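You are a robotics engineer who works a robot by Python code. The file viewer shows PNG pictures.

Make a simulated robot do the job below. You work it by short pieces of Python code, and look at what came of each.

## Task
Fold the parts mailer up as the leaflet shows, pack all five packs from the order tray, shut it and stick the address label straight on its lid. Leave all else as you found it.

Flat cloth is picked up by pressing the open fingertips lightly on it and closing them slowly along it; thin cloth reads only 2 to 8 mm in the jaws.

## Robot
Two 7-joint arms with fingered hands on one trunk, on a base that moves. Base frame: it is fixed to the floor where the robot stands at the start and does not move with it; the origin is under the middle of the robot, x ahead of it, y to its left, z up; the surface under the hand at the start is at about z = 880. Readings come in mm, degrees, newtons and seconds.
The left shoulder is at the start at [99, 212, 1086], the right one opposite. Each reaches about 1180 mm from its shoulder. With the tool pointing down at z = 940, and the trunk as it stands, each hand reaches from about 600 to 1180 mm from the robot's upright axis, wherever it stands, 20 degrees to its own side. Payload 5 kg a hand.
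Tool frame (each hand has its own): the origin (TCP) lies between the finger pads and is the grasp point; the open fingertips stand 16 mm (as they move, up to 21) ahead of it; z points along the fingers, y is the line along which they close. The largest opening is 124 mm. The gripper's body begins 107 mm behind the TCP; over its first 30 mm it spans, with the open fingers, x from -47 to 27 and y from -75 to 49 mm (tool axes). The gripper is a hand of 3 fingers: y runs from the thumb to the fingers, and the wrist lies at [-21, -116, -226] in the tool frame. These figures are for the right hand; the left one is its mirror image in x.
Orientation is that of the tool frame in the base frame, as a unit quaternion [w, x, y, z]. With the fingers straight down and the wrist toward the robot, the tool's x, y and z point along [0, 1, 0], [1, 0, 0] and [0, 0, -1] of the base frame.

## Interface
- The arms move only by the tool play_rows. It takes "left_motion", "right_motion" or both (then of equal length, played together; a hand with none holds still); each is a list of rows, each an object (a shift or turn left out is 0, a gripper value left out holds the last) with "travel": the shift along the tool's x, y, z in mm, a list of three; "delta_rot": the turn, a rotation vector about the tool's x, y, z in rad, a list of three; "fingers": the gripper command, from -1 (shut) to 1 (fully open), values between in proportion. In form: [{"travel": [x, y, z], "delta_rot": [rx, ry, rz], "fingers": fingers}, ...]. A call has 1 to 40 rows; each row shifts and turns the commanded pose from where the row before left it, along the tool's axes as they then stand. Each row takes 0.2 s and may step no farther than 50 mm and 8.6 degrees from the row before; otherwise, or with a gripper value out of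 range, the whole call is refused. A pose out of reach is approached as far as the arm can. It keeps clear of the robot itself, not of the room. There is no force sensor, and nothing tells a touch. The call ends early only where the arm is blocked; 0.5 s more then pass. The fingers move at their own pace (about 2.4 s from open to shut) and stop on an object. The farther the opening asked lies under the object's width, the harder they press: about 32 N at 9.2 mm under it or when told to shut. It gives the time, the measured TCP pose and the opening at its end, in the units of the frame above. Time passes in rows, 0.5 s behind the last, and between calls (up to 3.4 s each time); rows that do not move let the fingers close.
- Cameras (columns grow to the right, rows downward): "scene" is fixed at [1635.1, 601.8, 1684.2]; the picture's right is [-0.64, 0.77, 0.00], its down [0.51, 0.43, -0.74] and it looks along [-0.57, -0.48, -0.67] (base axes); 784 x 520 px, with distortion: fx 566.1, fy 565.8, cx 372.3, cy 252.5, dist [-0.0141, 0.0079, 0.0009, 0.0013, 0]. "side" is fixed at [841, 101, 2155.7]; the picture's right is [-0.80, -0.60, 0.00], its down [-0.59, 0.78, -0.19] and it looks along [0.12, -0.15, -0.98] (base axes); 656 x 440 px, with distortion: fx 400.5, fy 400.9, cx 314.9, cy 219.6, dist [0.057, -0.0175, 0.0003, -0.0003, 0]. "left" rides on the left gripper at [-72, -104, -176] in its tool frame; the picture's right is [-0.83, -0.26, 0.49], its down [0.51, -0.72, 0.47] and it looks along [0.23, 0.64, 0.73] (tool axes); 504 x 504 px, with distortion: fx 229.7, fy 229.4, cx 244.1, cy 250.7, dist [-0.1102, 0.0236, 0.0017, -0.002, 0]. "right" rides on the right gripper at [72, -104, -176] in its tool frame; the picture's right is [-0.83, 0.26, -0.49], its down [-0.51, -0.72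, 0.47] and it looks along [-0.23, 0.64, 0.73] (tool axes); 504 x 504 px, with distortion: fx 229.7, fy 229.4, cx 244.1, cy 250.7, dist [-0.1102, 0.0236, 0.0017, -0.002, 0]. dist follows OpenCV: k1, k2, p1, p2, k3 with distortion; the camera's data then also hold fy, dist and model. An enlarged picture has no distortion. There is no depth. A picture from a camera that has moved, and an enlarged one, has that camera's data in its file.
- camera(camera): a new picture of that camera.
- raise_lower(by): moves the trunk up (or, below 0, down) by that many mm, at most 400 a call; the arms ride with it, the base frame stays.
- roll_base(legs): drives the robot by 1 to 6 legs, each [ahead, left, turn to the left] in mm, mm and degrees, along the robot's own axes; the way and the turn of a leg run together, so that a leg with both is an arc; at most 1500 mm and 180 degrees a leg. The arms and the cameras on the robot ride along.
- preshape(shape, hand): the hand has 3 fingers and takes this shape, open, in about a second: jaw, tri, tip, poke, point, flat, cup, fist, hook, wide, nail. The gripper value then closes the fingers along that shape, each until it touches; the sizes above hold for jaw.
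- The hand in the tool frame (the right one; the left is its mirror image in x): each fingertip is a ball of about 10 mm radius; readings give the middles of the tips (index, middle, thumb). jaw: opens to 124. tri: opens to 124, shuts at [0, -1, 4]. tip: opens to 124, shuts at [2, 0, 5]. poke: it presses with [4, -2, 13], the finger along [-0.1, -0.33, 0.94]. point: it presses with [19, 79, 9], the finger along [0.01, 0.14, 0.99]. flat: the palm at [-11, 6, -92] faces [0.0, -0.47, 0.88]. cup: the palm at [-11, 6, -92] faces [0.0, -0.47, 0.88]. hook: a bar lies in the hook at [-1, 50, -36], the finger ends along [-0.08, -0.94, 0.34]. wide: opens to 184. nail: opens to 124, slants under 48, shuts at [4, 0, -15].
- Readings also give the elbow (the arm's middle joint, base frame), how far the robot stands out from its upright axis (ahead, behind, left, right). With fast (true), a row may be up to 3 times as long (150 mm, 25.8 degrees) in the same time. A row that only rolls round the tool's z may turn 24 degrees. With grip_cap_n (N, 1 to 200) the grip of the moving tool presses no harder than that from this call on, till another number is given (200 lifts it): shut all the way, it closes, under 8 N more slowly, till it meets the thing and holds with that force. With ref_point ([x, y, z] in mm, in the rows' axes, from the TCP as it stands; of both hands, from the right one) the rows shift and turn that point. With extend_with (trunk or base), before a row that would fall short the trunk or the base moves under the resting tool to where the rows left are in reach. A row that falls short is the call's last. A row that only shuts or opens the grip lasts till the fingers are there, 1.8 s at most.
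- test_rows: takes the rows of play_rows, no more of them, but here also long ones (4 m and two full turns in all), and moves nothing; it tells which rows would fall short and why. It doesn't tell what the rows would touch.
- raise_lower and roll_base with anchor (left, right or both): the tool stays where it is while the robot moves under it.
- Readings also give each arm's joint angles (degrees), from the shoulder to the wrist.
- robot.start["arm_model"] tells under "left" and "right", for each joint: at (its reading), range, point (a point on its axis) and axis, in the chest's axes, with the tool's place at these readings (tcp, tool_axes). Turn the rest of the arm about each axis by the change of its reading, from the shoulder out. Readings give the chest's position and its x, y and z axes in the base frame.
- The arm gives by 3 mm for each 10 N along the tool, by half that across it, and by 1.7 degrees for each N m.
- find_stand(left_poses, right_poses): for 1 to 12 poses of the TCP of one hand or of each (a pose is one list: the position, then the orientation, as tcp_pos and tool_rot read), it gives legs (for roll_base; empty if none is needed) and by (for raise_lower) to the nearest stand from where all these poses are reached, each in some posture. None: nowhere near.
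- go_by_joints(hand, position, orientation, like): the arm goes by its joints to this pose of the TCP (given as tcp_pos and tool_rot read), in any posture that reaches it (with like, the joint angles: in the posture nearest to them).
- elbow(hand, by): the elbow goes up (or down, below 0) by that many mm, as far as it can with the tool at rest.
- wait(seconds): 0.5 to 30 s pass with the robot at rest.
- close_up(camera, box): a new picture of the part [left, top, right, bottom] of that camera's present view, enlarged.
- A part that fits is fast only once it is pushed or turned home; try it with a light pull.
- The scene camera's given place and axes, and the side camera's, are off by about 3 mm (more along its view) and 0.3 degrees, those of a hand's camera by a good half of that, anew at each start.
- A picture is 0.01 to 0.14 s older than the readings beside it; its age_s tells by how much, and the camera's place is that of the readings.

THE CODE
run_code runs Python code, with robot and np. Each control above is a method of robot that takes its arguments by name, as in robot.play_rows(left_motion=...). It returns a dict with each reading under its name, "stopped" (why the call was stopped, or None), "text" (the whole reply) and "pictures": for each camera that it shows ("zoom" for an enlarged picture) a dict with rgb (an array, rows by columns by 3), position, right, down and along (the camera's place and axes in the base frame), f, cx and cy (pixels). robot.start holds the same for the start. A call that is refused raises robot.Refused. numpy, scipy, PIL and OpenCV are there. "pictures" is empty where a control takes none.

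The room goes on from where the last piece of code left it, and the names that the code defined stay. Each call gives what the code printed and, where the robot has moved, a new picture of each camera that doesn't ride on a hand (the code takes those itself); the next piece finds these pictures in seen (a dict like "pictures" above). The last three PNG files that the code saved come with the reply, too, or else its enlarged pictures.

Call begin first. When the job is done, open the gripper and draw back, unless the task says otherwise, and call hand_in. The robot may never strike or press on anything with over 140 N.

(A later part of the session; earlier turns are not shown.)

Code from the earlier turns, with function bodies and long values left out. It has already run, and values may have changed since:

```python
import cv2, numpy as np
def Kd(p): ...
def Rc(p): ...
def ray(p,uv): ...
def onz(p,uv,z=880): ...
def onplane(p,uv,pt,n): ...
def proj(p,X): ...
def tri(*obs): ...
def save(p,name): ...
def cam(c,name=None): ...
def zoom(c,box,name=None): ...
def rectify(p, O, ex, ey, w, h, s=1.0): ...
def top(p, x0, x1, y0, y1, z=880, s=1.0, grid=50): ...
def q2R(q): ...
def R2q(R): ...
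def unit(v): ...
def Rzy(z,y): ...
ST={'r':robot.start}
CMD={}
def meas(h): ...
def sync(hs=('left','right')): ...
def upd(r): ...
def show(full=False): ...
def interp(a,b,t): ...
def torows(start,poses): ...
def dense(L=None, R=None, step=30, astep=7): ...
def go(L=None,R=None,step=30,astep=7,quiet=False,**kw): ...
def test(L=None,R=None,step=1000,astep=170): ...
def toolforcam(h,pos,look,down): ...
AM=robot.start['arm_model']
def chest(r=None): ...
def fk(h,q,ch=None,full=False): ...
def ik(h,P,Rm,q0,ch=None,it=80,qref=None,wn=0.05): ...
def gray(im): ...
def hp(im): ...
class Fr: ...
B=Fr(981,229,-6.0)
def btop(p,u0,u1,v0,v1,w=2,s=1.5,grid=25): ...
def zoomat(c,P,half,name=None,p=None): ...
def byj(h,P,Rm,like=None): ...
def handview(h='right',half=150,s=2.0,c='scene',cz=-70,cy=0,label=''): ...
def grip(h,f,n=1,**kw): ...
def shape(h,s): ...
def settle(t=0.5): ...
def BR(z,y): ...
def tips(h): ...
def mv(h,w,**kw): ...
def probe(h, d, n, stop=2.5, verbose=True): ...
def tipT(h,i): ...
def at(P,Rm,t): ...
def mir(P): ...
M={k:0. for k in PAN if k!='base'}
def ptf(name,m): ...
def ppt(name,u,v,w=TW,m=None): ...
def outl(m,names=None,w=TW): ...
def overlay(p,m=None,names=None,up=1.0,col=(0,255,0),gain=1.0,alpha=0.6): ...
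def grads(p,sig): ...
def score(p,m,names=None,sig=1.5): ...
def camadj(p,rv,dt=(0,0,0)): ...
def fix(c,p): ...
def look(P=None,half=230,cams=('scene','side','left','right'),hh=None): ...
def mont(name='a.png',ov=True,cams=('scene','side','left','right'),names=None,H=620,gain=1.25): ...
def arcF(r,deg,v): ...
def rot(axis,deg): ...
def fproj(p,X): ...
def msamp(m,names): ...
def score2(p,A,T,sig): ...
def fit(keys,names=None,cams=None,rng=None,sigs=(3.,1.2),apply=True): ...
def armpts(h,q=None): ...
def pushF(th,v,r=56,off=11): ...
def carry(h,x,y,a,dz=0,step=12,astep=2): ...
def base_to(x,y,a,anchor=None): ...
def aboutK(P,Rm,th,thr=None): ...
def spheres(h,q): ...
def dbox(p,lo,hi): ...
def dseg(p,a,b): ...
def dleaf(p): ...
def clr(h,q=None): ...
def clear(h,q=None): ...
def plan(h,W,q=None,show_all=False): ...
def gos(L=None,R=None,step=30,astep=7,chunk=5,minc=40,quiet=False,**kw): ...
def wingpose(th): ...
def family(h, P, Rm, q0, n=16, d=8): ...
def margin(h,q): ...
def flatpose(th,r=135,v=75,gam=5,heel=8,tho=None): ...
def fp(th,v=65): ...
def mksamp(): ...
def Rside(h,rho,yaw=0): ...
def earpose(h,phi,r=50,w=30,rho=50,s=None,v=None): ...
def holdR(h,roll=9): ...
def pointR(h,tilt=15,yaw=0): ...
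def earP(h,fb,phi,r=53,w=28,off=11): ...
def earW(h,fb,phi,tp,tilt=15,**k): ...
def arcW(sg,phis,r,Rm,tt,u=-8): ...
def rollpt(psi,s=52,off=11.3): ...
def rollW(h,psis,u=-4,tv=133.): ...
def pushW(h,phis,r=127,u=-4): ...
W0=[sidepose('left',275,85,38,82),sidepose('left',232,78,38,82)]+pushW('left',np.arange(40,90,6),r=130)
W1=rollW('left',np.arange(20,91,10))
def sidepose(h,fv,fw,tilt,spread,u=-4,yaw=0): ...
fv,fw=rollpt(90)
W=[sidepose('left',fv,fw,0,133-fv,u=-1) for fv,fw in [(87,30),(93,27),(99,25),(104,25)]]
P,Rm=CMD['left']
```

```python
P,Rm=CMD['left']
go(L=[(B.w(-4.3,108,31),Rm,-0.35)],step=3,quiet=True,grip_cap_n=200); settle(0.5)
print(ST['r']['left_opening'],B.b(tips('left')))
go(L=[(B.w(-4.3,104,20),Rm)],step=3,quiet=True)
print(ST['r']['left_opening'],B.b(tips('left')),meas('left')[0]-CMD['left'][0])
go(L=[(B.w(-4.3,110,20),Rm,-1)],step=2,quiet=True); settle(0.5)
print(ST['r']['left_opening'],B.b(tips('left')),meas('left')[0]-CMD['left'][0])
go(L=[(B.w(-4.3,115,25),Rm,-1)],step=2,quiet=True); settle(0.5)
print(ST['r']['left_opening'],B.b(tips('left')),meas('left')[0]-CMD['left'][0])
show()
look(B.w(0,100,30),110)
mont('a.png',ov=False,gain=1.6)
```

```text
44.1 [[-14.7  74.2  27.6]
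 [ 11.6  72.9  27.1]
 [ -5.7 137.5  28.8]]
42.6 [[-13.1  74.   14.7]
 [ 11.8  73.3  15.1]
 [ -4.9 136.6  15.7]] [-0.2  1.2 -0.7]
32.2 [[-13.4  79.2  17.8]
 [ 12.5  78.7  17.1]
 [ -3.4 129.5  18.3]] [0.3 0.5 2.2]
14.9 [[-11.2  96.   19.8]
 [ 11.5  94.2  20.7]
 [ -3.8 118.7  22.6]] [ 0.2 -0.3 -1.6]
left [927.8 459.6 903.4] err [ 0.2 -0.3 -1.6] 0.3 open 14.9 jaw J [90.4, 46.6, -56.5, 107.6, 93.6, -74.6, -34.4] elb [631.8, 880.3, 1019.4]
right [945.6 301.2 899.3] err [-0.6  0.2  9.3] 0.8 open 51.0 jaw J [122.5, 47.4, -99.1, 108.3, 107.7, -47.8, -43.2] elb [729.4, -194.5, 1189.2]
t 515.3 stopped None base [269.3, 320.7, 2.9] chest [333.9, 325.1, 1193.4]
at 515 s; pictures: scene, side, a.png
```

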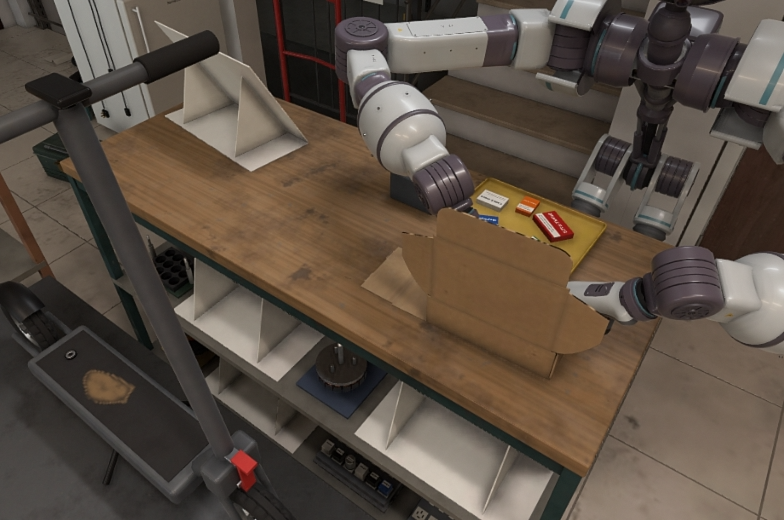

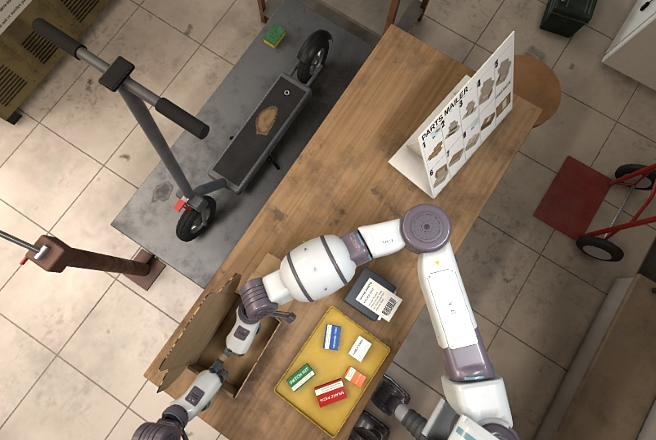

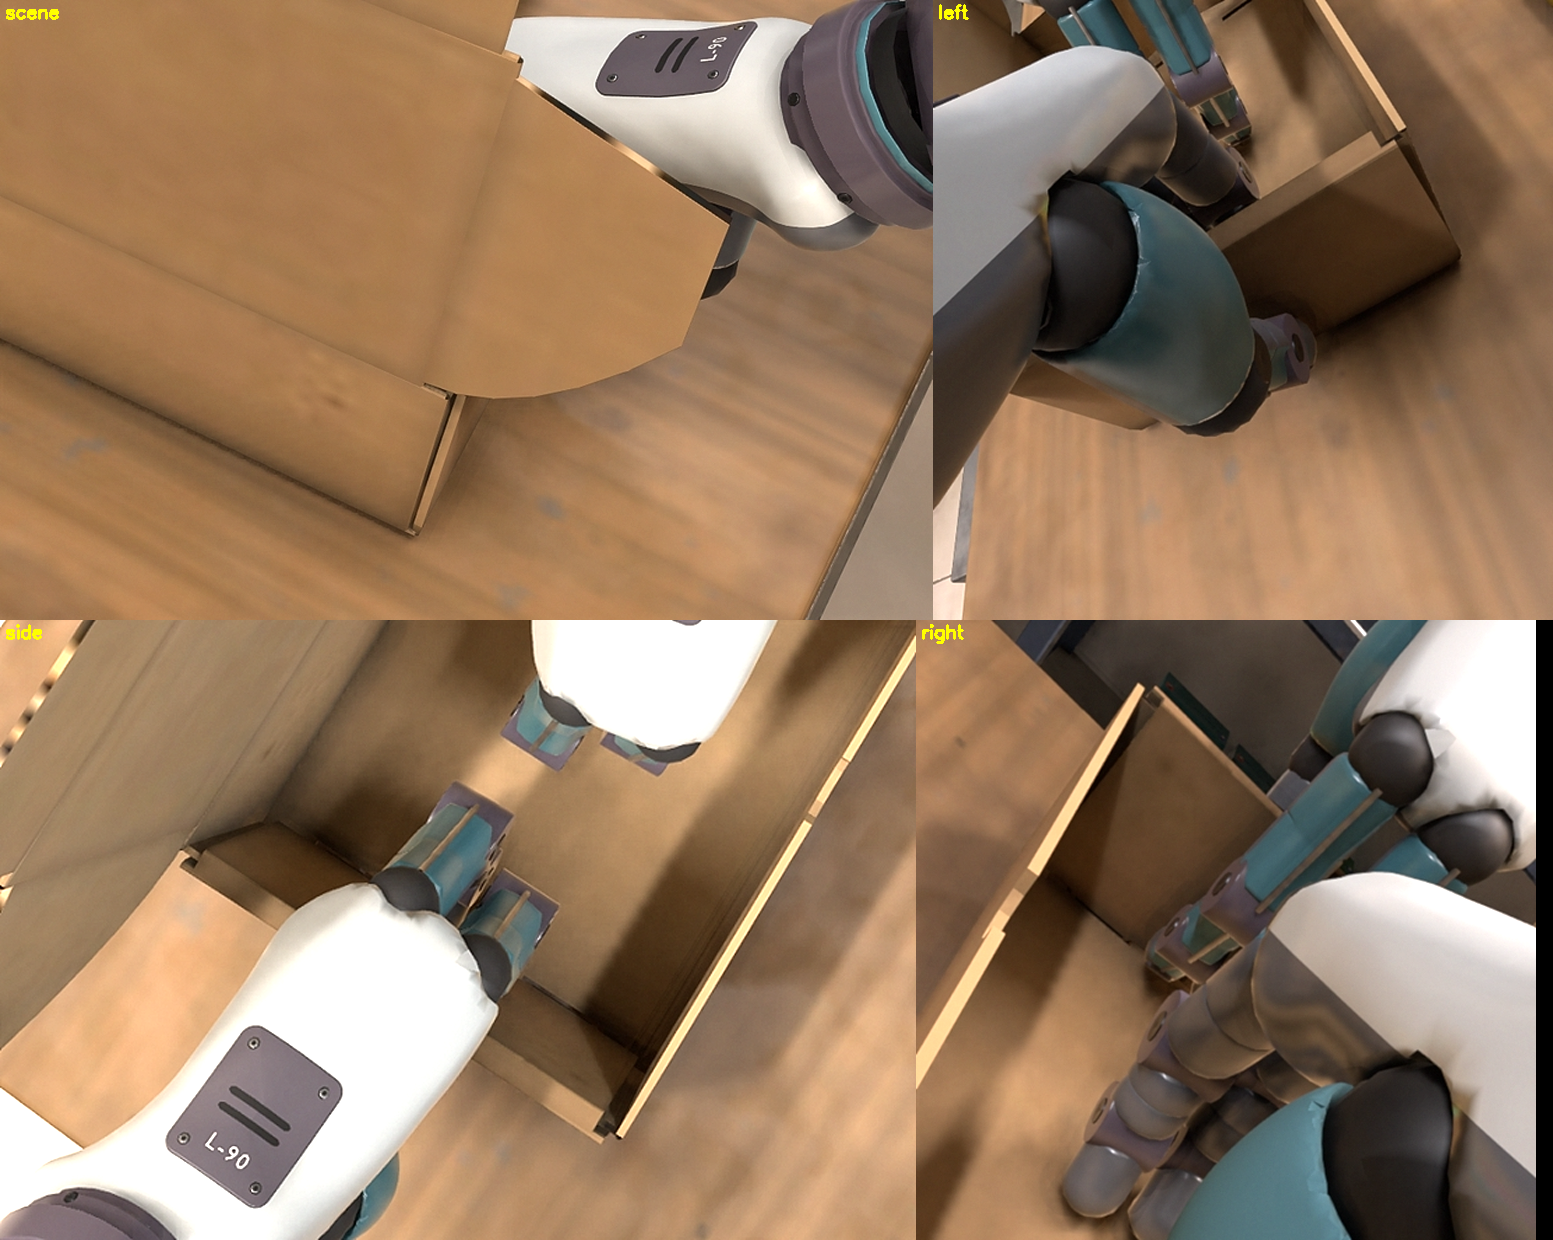

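```python
P,Rm=CMD['left']
go(L=[(B.w(-4.3,110,24),Rm,-0.55)],step=2,quiet=True); settle(0.5)
print(ST['r']['left_opening'],B.b(tips('left')))
grip('left',-0.1); settle(0.5)
print(ST['r']['left_opening'],B.b(tips('left')))
look(B.w(0,100,30),110)
mont('b.png',ov=False,gain=1.6)
```

```text
29.9 [[-12.3  85.3  20.6]
 [ 12.6  86.3  20.7]
 [ -3.2 135.   22.5]]
54.7 [[-12.8  72.6  20.5]
 [ 12.3  73.6  20.1]
 [ -4.  149.3  22.7]]
at 519 s; pictures: scene, side, b.png
```

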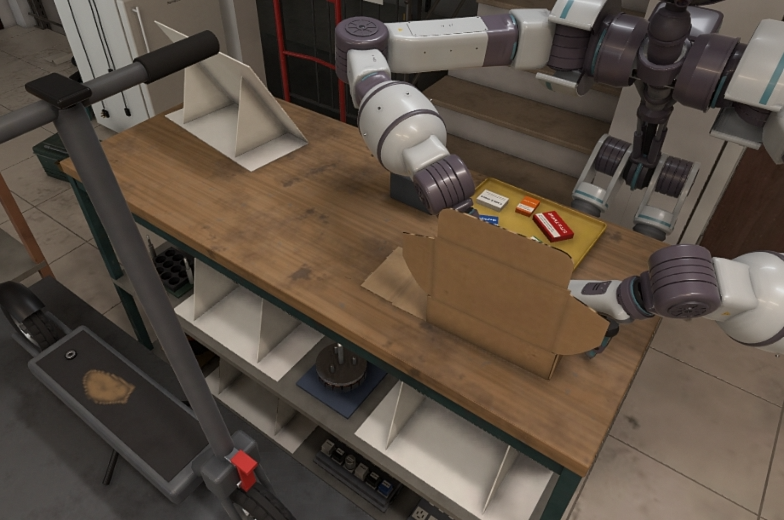

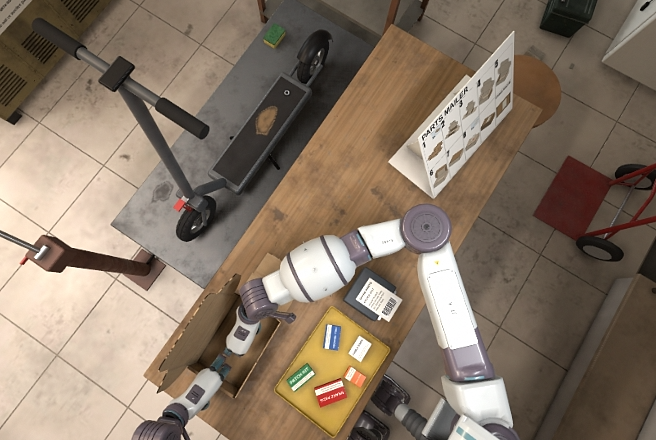

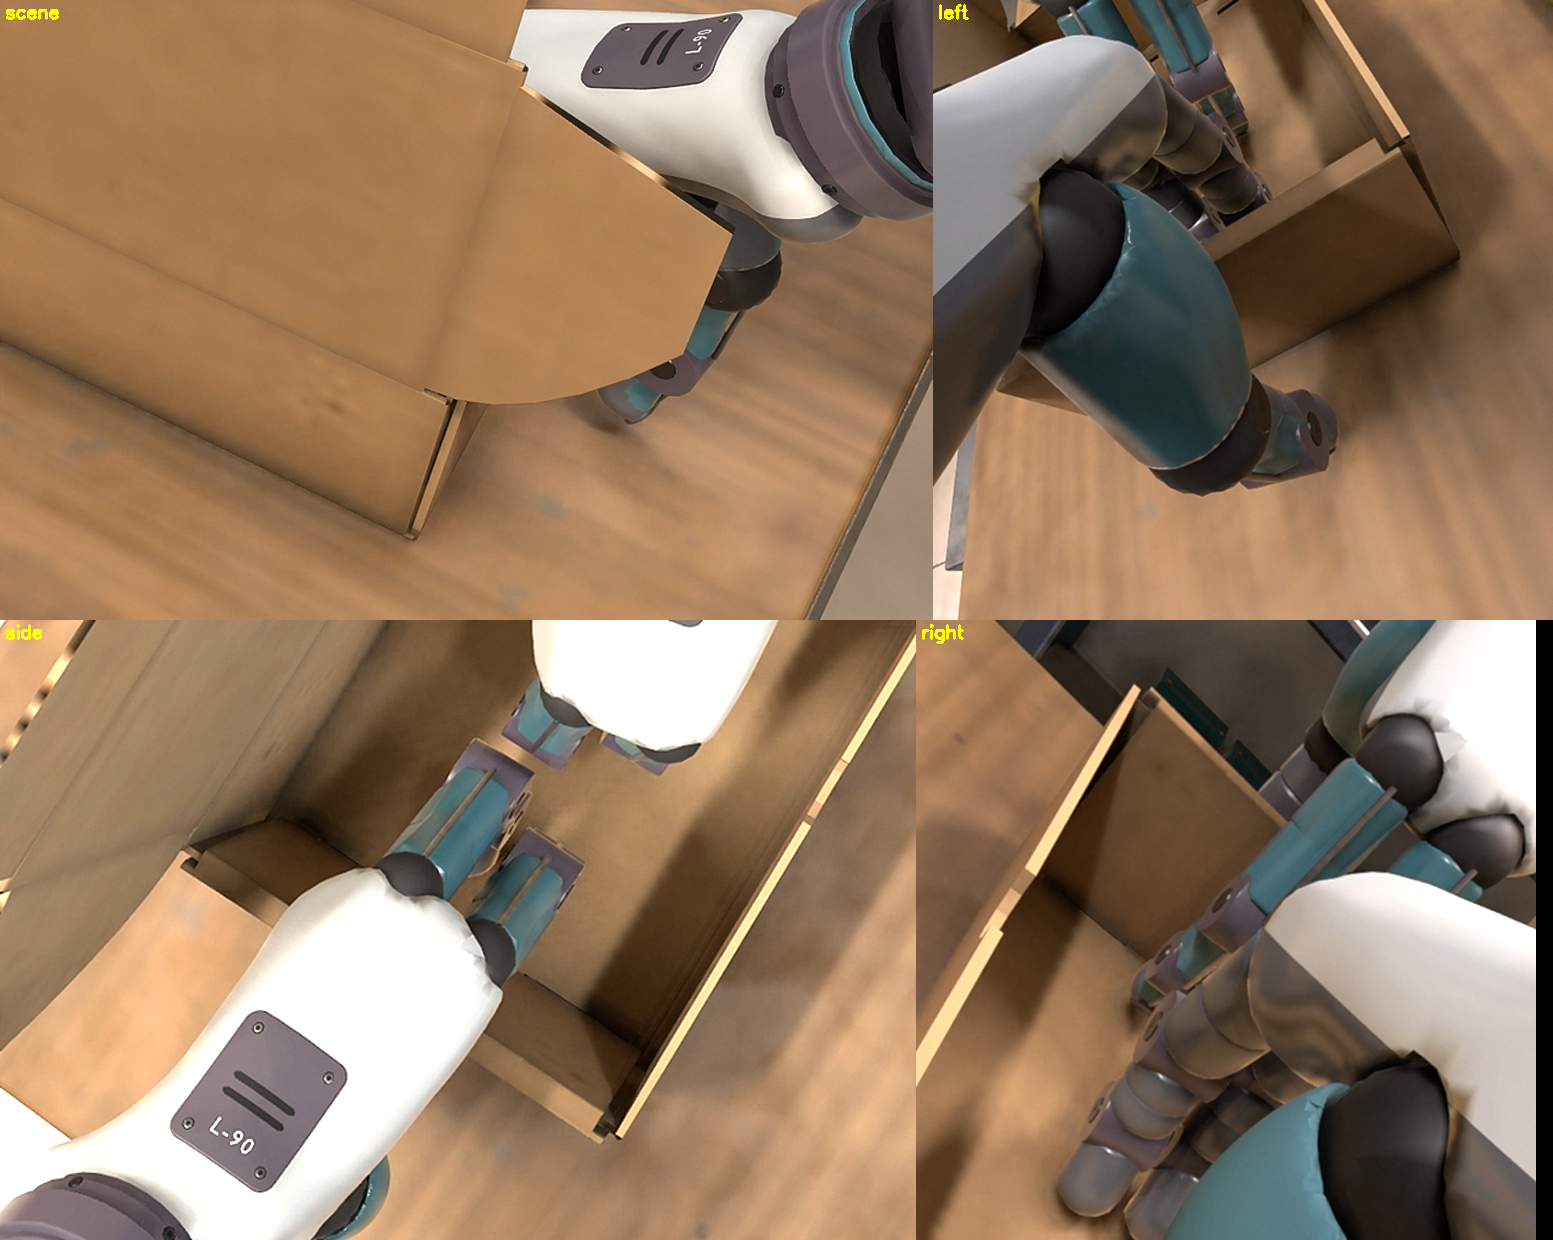

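```python
P,Rm=CMD['left']
go(L=[(B.w(-4.3,110,26),Rm,-0.45)],quiet=True); settle(0.5)
go(L=[(B.w(-4.3,110,60),Rm)],step=12,quiet=True)
PR_,RR_=CMD['right']
gos(R=[(PR_+[0,0,25],RR_),(PR_+[-8,0,125],RR_)],step=20)
look(B.w(0,-20,60),260)
M.update(SL=90,PL=90,IL=90,eFL=90,eKL=90,y=338,K=88)
fit(['x','y','a'],names=['base','F','K','SR','IR','PR','SL'],rng={'y':(330,346)},sigs=(2,1.0))
fit(['K','lid','wL','wR','flap'],names=['K','lid','flap','wL','wR'],sigs=(2,1.),rng={'lid':(-8,6),'wR':(-5,15)})
fit(['F','eFR','eKR','SL'],names=['F','eFR','eKR','SL','PL','IL'],sigs=(2,1.))
mont('a.png')
```

```text
left [928.6 455.2 938.9] err [ 0.5  0.3 -1.1] 0.1 open 33.3 jaw J [94.0, 46.3, -55.9, 108.2, 95.5, -76.6, -32.0] elb [646.2, 877.3, 1034.9]
right [ 938.6  300.  1015. ] err [ 0.4 -1.   0. ] 0.3 open 52.8 jaw J [130.8, 48.1, -94.4, 109.6, 113.7, -56.1, -39.4] elb [721.5, -200.9, 1235.4]
t 523.9 stopped None base [269.3, 320.8, 2.9] chest [335.0, 324.8, 1191.1]
right {}
fit {'x': 946.6, 'y': 336.5, 'a': 6.1} 1623
fit {'K': 86.9, 'lid': -1.8, 'wL': 1.4, 'wR': 6.1, 'flap': 3.7} 996
fit {'F': 88.4, 'eFR': 85.2, 'eKR': 83.8, 'SL': 91.2} 1207
at 524 s; pictures: scene, side, a.png
```

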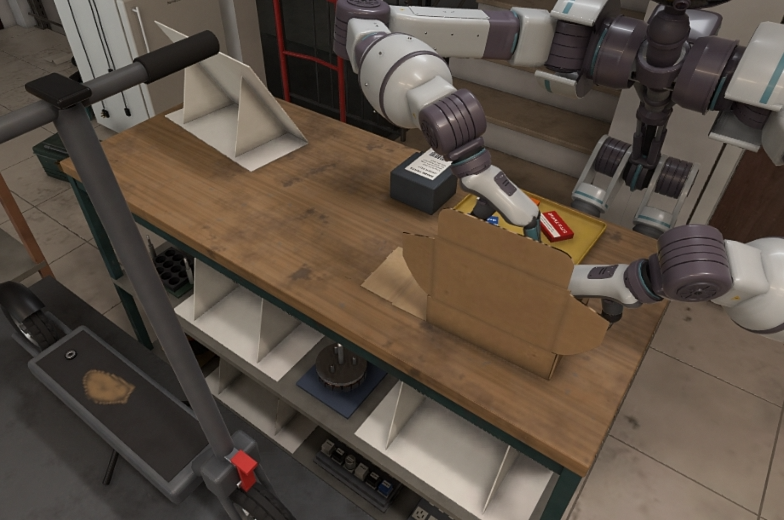

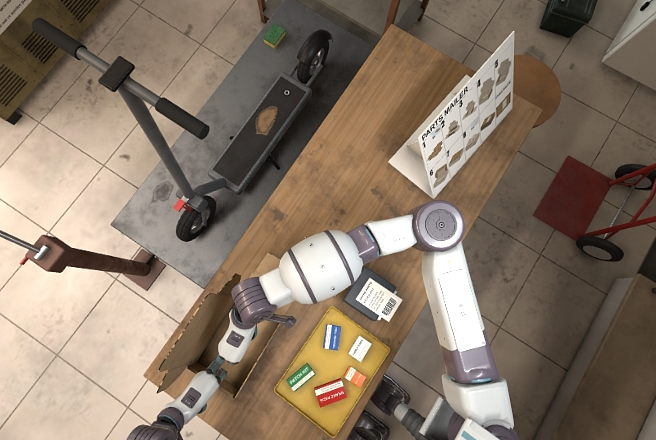

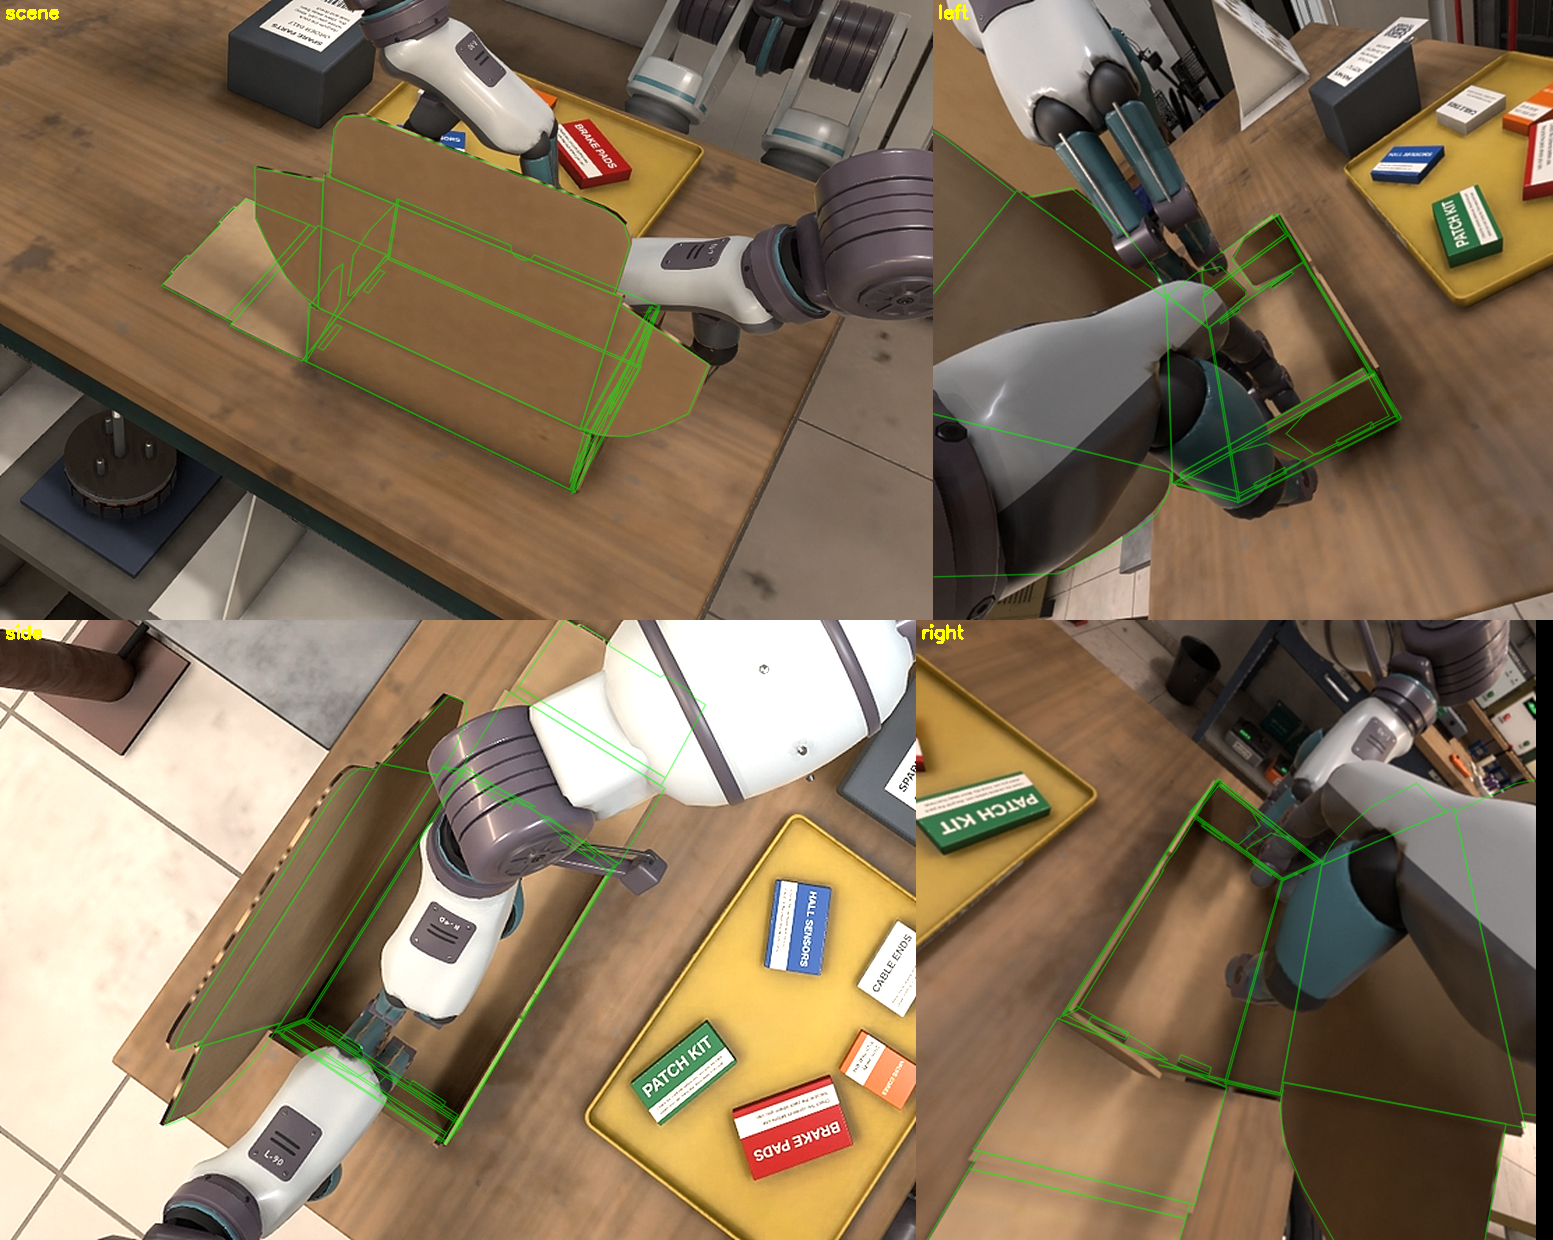

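```python
RsR=pointR('right',28); ttR=np.array([2.8,-33.3,-17.])
Wa=[(B.w(-14,-180,150),holdR('right',7)),at(B.w(-6,-305,110),RsR,ttR),at(B.w(-6,-305,42),RsR,ttR),at(B.w(-6,-245,42),RsR,ttR)]
q=plan('right',Wa[:1]);q=plan('right',Wa[:2]);q=plan('right',Wa[:3]);q=plan('right',Wa)
Wb=arcW(-1,np.arange(20,105,8),133,RsR,ttR)
q=plan('right',Wa+Wb)
Wc=[at(B.w(-6,-345,140),RsR,ttR),sidepose('right',275,85,38,82),sidepose('right',232,78,38,82)]
q=plan('right',Wa+Wb+Wc)
q=plan('right',Wa+Wb+Wc+pushW('right',np.arange(40,90,10),r=130)+rollW('right',np.arange(20,181,20)))
for w in [Wa[2],Wc[0],Wc[1]]:
    print(B.b(w[0]), w[0]+w[1]@np.array([-21,-149,-270]))
```

```text
plan right err 0.0 endq [130.5  60.9 -92.4 107.3 120.1 -64.7 -53.5] elbow [ 645.2 -271.8 1221.5] {}
plan right err 0.0 endq [114.5  67.  -86.3  90.5 151.6 -70.4 -83.4] elbow [ 604.5 -299.8 1156.8] {'disp': (143, 'fore'), 'leaf': (101, 'fore')}
plan right err 0.0 endq [109.6  66.  -87.8  89.1 151.8 -68.1 -89.4] elbow [ 608.1 -295.9 1135.9] {'table': (96, 'wrist'), 'disp': (107, 'fore'), 'leaf': (97, 'fore')}
plan right err 0.0 endq [109.9  63.7 -88.3  93.7 150.3 -61.8 -85.9] elbow [ 624.5 -285.4 1133.5] {'table': (96, 'wrist'), 'disp': (85, 'fore'), 'leaf': (97, 'fore')}
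plan right err 0.0 endq [118.3  55.8 -88.8 103.  145.6 -50.4 -68.5] elbow [ 681.1 -244.8 1166.1] {'table': (96, 'wrist'), 'disp': (85, 'fore'), 'leaf': (97, 'fore')}
plan right err 0.0 endq [106.2  66.6 -86.   87.  162.  -70.4 -95.7] elbow [ 601.5 -298.4 1124.9] {'table': (88, 'wrist'), 'disp': (85, 'fore'), 'leaf': (61, 'fore')}
plan right err 0.0 endq [ 129.4   52.  -106.4  104.   122.3  -53.8  -54.5] elbow [ 701.9 -223.8 1215.8] {'table': (88, 'wrist'), 'disp': (85, 'fore'), 'leaf': (61, 'fore')}
[  -3.2 -267.6   42.6] [1019.9 -184.6 1091.1]
[  -3.2 -307.6  140.6] [1024.1 -224.4 1189.1]
[  -7.3 -310.    64. ] [1022.9 -252.3 1065. ]
at 524 s; pictures: none, as the robot has not moved
```

```python
print(AM['right']['range'])
gos(R=Wa[:2],step=30)
shape('right','nail'); grip('right',-0.28); settle(0.5)
ttR=tipT('right',2); print(ttR, ST['r']['right_fingertips'])
gos(R=[at(B.w(-6,-300,42),RsR,ttR)],step=20)
RLp=pointR('left',0)
go(L=[(B.w(-3.3,117.5,60),RLp)],quiet=True)
grip('left',-1,grip_cap_n=20); settle(0.5); show()
print(B.b(tips('left')),B.b(tips('right')))
look(B.w(0,-60,60),300)
mont('a.png')
```

```text
[[-66.0, 170.0], [-23.0, 147.0], [-147.0, 147.0], [2.0, 144.0], [-164.0, 164.0], [-115.0, 115.0], [-172.0, 172.0]]
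left [928.4 455.1 939.4] err [ 0.3  0.2 -0.6] 0.1 open 33.3 jaw J [94.0, 46.3, -55.8, 108.2, 95.5, -76.7, -32.0] elb [641.8, 880.7, 1034.9]
right [973.2  68.1 989.7] err [ 1.5 -2.  -0.9] 0.2 open 53.1 jaw J [114.1, 67.0, -85.9, 90.3, 151.7, -70.4, -83.5] elb [603.6, -300.5, 1156.6]
t 527.2 stopped None base [269.3, 320.8, 2.9] chest [333.9, 324.3, 1189.6]
right {'disp': (142, 'fore'), 'leaf': (99, 'fore')}
[  3.2 -33.5 -17.2] [[3.8, 32.3, -15.3], [-12.8, -3.6, -57.3], [3.2, -33.5, -17.2]]
left [928.3 454.6 939.7] err [ 0.2 -0.3 -0.3] 0.1 open 33.3 jaw J [93.8, 46.3, -55.9, 108.1, 95.4, -76.6, -32.1] elb [642.5, 881.2, 1035.3]
right [971.4  73.8 922.7] err [-0.1 -1.5  0.2] 0.2 open 44.5 nail J [108.6, 65.9, -86.6, 89.3, 151.4, -67.7, -88.9] elb [607.6, -296.1, 1132.3]
t 532.0 stopped None base [269.3, 320.7, 2.9] chest [333.7, 324.8, 1192.1]
right {'table': (97, 'wrist'), 'disp': (105, 'fore'), 'leaf': (99, 'fore')}
left [930.5 453.2 940.5] err [-0.4  0.2  0.5] 0.0 open 7.5 jaw J [93.9, 45.8, -55.9, 107.9, 95.3, -76.6, -32.0] elb [649.6, 877.0, 1035.7]
right [971.6  73.7 922.5] err [ 0.1 -1.6 -0. ] 0.2 open 44.5 nail J [108.6, 65.9, -86.6, 89.3, 151.4, -67.7, -88.9] elb [608.8, -293.7, 1135.9]
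t 535.8 stopped None base [269.3, 320.8, 2.9] chest [334.0, 324.8, 1192.1]
[[-11.9 105.8  56.5]
 [ 11.2 105.   56.5]
 [ -4.  129.7  58. ]] [[  -6.7 -242.7   71.2]
 [   9.7 -294.1   91.4]
 [  -6.2 -301.6   41.9]]
at 536 s; pictures: scene, side, a.png
```

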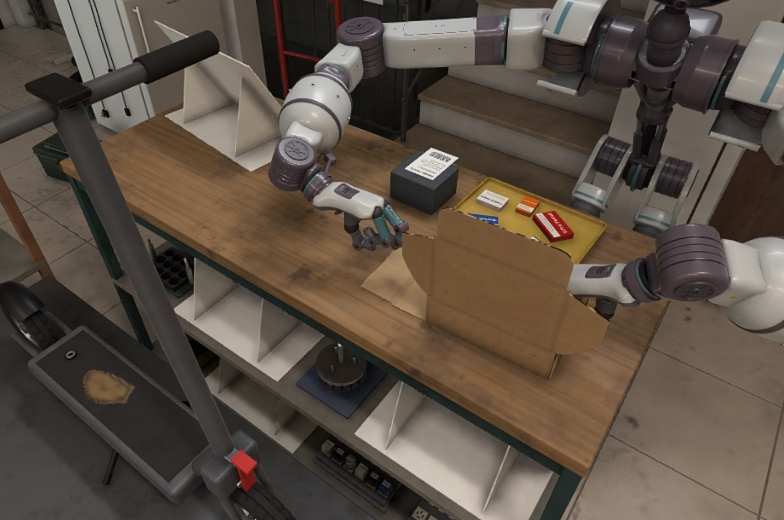

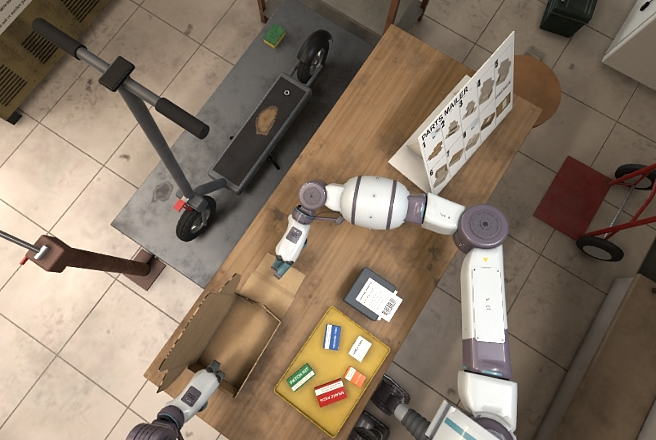

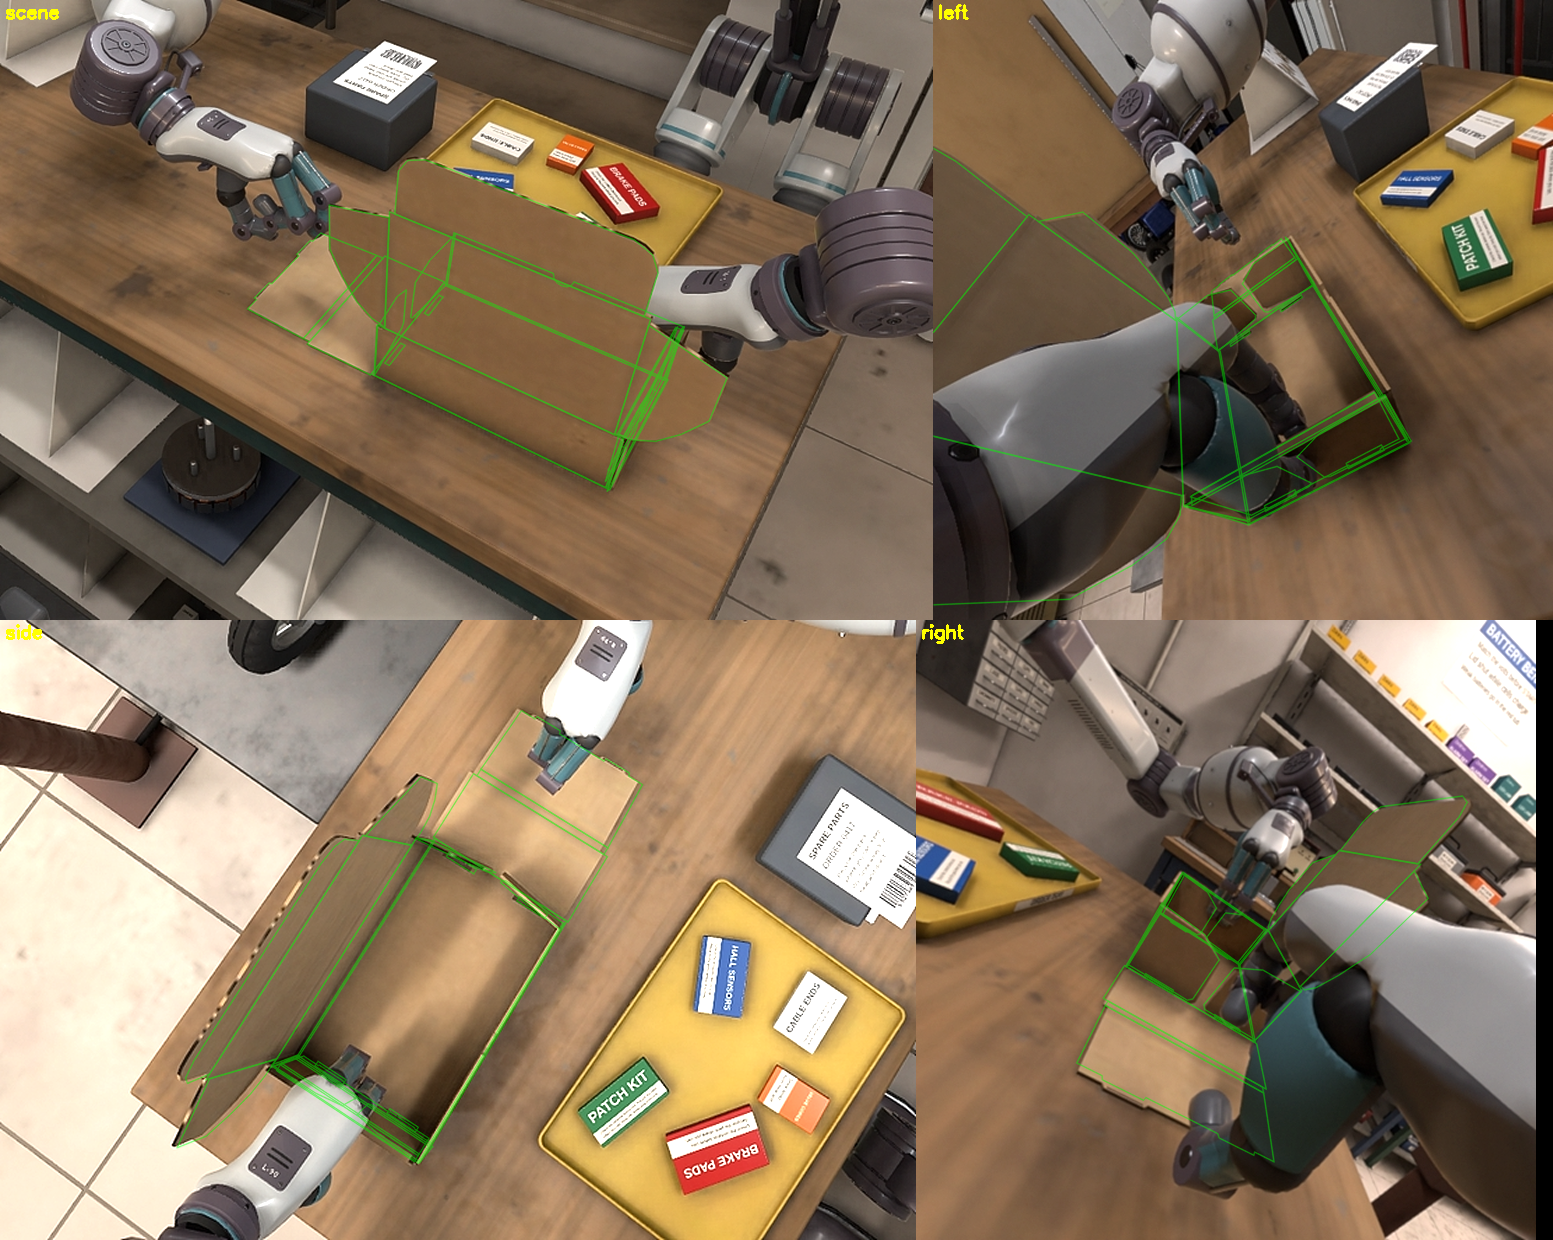

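```python
PL0,RL0=CMD['left']; piv=B.w(0,122,1)
def tiltL(th,dz=-3):
    Rr=rot(B.d(1,0,0),-th); return (piv+Rr@(PL0-piv)+[0,0,dz],Rr@RL0)
go(R=[at(B.w(-6,-302,38),RsR,ttR)],quiet=True)
go(L=[tiltL(0),tiltL(4),tiltL(8)],astep=1.5); settle(0.5)
look(B.w(0,-200,40),170)
M0=dict(M)
M.update(roll=-8,dz=122*np.sin(np.radians(8)),y=M0['y']+1)
fit(['roll','dz'],rng={'roll':(-10,0)},apply=False)
mont('a.png')
```

```text
left [928.2 461.1 939.3] err [-1.9 -0.1  2.2] 0.3 open 7.2 jaw J [89.2, 48.5, -51.9, 107.9, 100.4, -71.7, -37.6] elb [617.2, 890.0, 1021.8]
right [972.2  72.1 917.7] err [ 0.4 -1.3 -0.8] 0.2 open 44.5 nail J [108.1, 65.9, -86.5, 89.1, 151.4, -67.7, -89.4] elb [609.3, -292.8, 1131.1]
t 538.7 stopped None base [269.3, 320.8, 2.9] chest [333.8, 324.6, 1192.1]
fit {'roll': -1.4, 'dz': 14.9} 1573
at 539 s; pictures: scene, side, a.png
```

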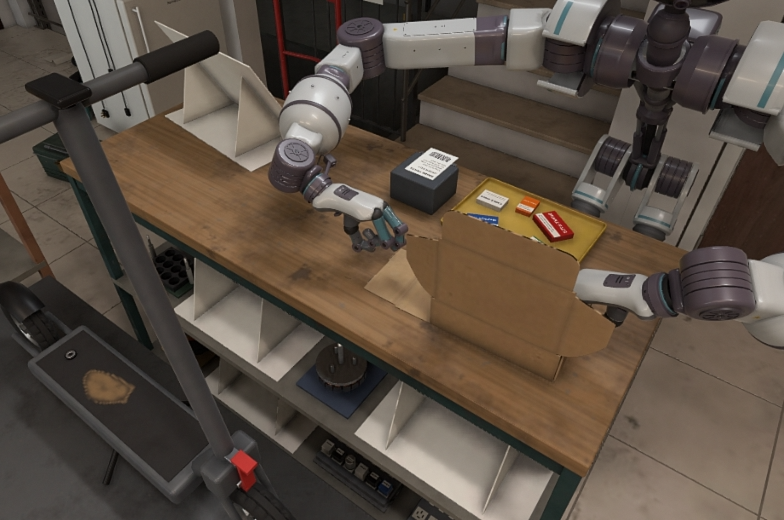

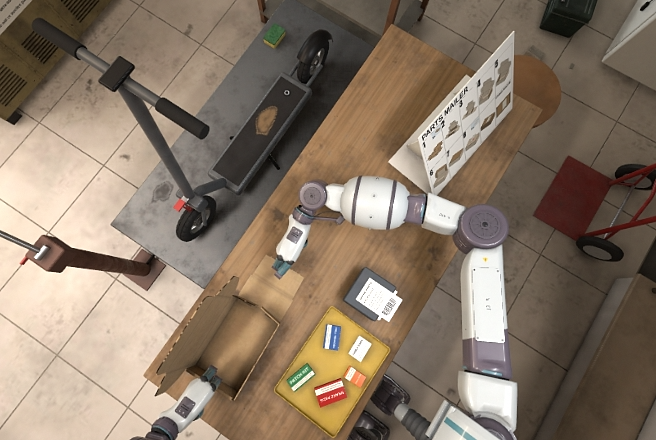

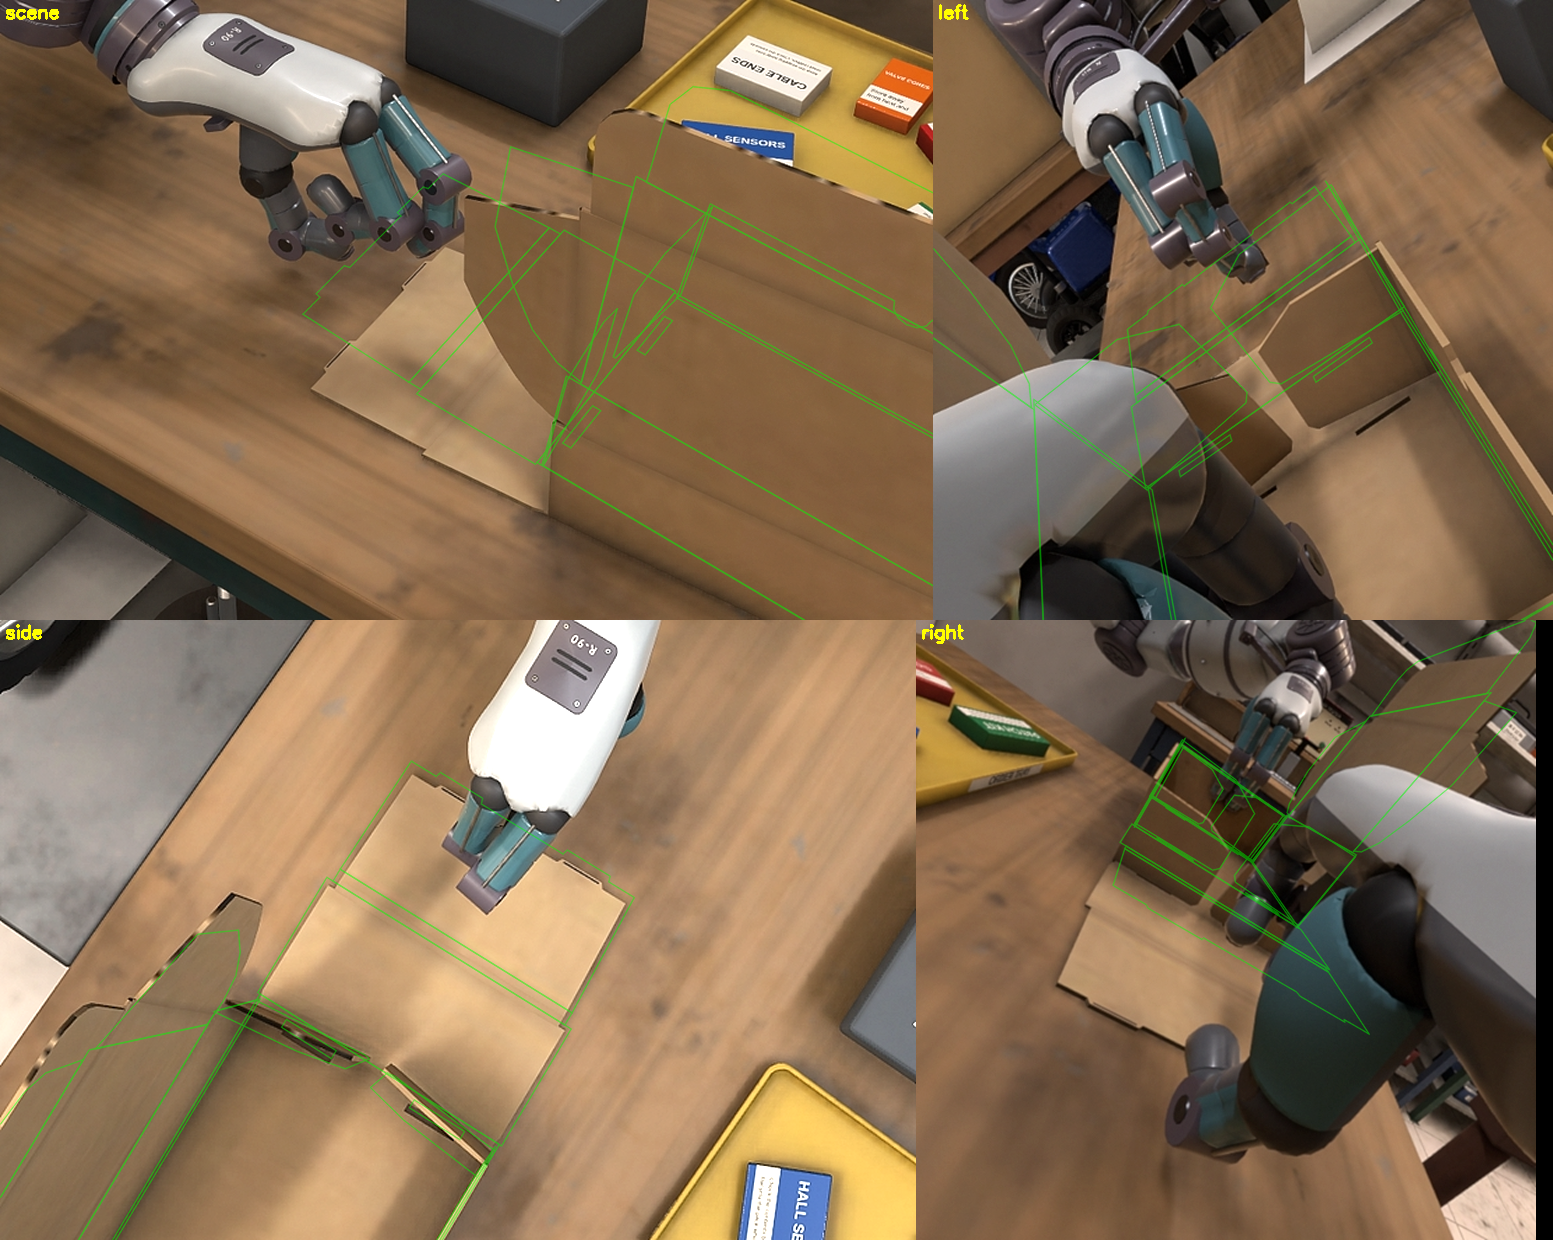

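```python
M.update(M0);B.set(M['x'],M['y'],M['a'])
go(L=[tiltL(4,-1),tiltL(0,0)],astep=2,quiet=True)
grip('left',-1,grip_cap_n=200); settle(0.5)
go(L=[tiltL(0,-4),tiltL(0,-8)],step=2); settle(0.5); show()
go(L=[tiltL(4,-8),tiltL(8,-8)],astep=1); settle(0.5)
print(B.b(tips('left')))
look(B.w(0,-200,40),170)
M.update(roll=-8,dz=122*np.sin(np.radians(8)),y=M0['y']+1)
mont('a.png')
```

```text
left [931.7 452.7 940.2] err [ 0.8 -0.3  8.2] 0.4 open 5.3 jaw J [93.3, 45.8, -55.4, 107.9, 94.9, -76.7, -32.2] elb [644.8, 878.0, 1030.5]
right [970.4  72.3 918. ] err [-1.4 -1.1 -0.5] 0.3 open 44.5 nail J [108.1, 65.9, -86.5, 89.0, 151.4, -67.7, -89.4] elb [609.3, -292.8, 1131.1]
t 542.6 stopped None base [269.4, 320.8, 2.9] chest [333.4, 325.1, 1190.6]
left [931.7 452.7 940.2] err [ 0.8 -0.3  8.2] 0.4 open 5.3 jaw J [93.4, 45.8, -55.3, 107.9, 94.9, -76.7, -32.2] elb [644.8, 878.0, 1030.5]
right [970.3  72.3 917.9] err [-1.5 -1.1 -0.6] 0.2 open 44.5 nail J [108.1, 65.9, -86.5, 89.0, 151.3, -67.8, -89.4] elb [609.3, -292.8, 1131.1]
t 543.1 stopped None base [269.3, 320.8, 2.9] chest [333.3, 325.1, 1190.5]
left [929.2 460.6 938.9] err [-0.9 -0.6  6.8] 0.2 open 5.3 jaw J [88.7, 48.4, -51.4, 108.0, 99.9, -71.6, -37.5] elb [619.3, 889.5, 1017.7]
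right [970.5  72.  917.9] err [-1.3 -1.4 -0.6] 0.3 open 44.5 nail J [108.1, 65.9, -86.5, 89.1, 151.3, -67.8, -89.4] elb [609.3, -292.8, 1131.1]
t 545.2 stopped None base [269.3, 320.8, 2.9] chest [333.5, 324.8, 1190.5]
[[ -9.6 112.3  57. ]
 [ 11.9 112.5  56.7]
 [ -4.4 135.   55. ]]
at 546 s; pictures: scene, side, a.png
```

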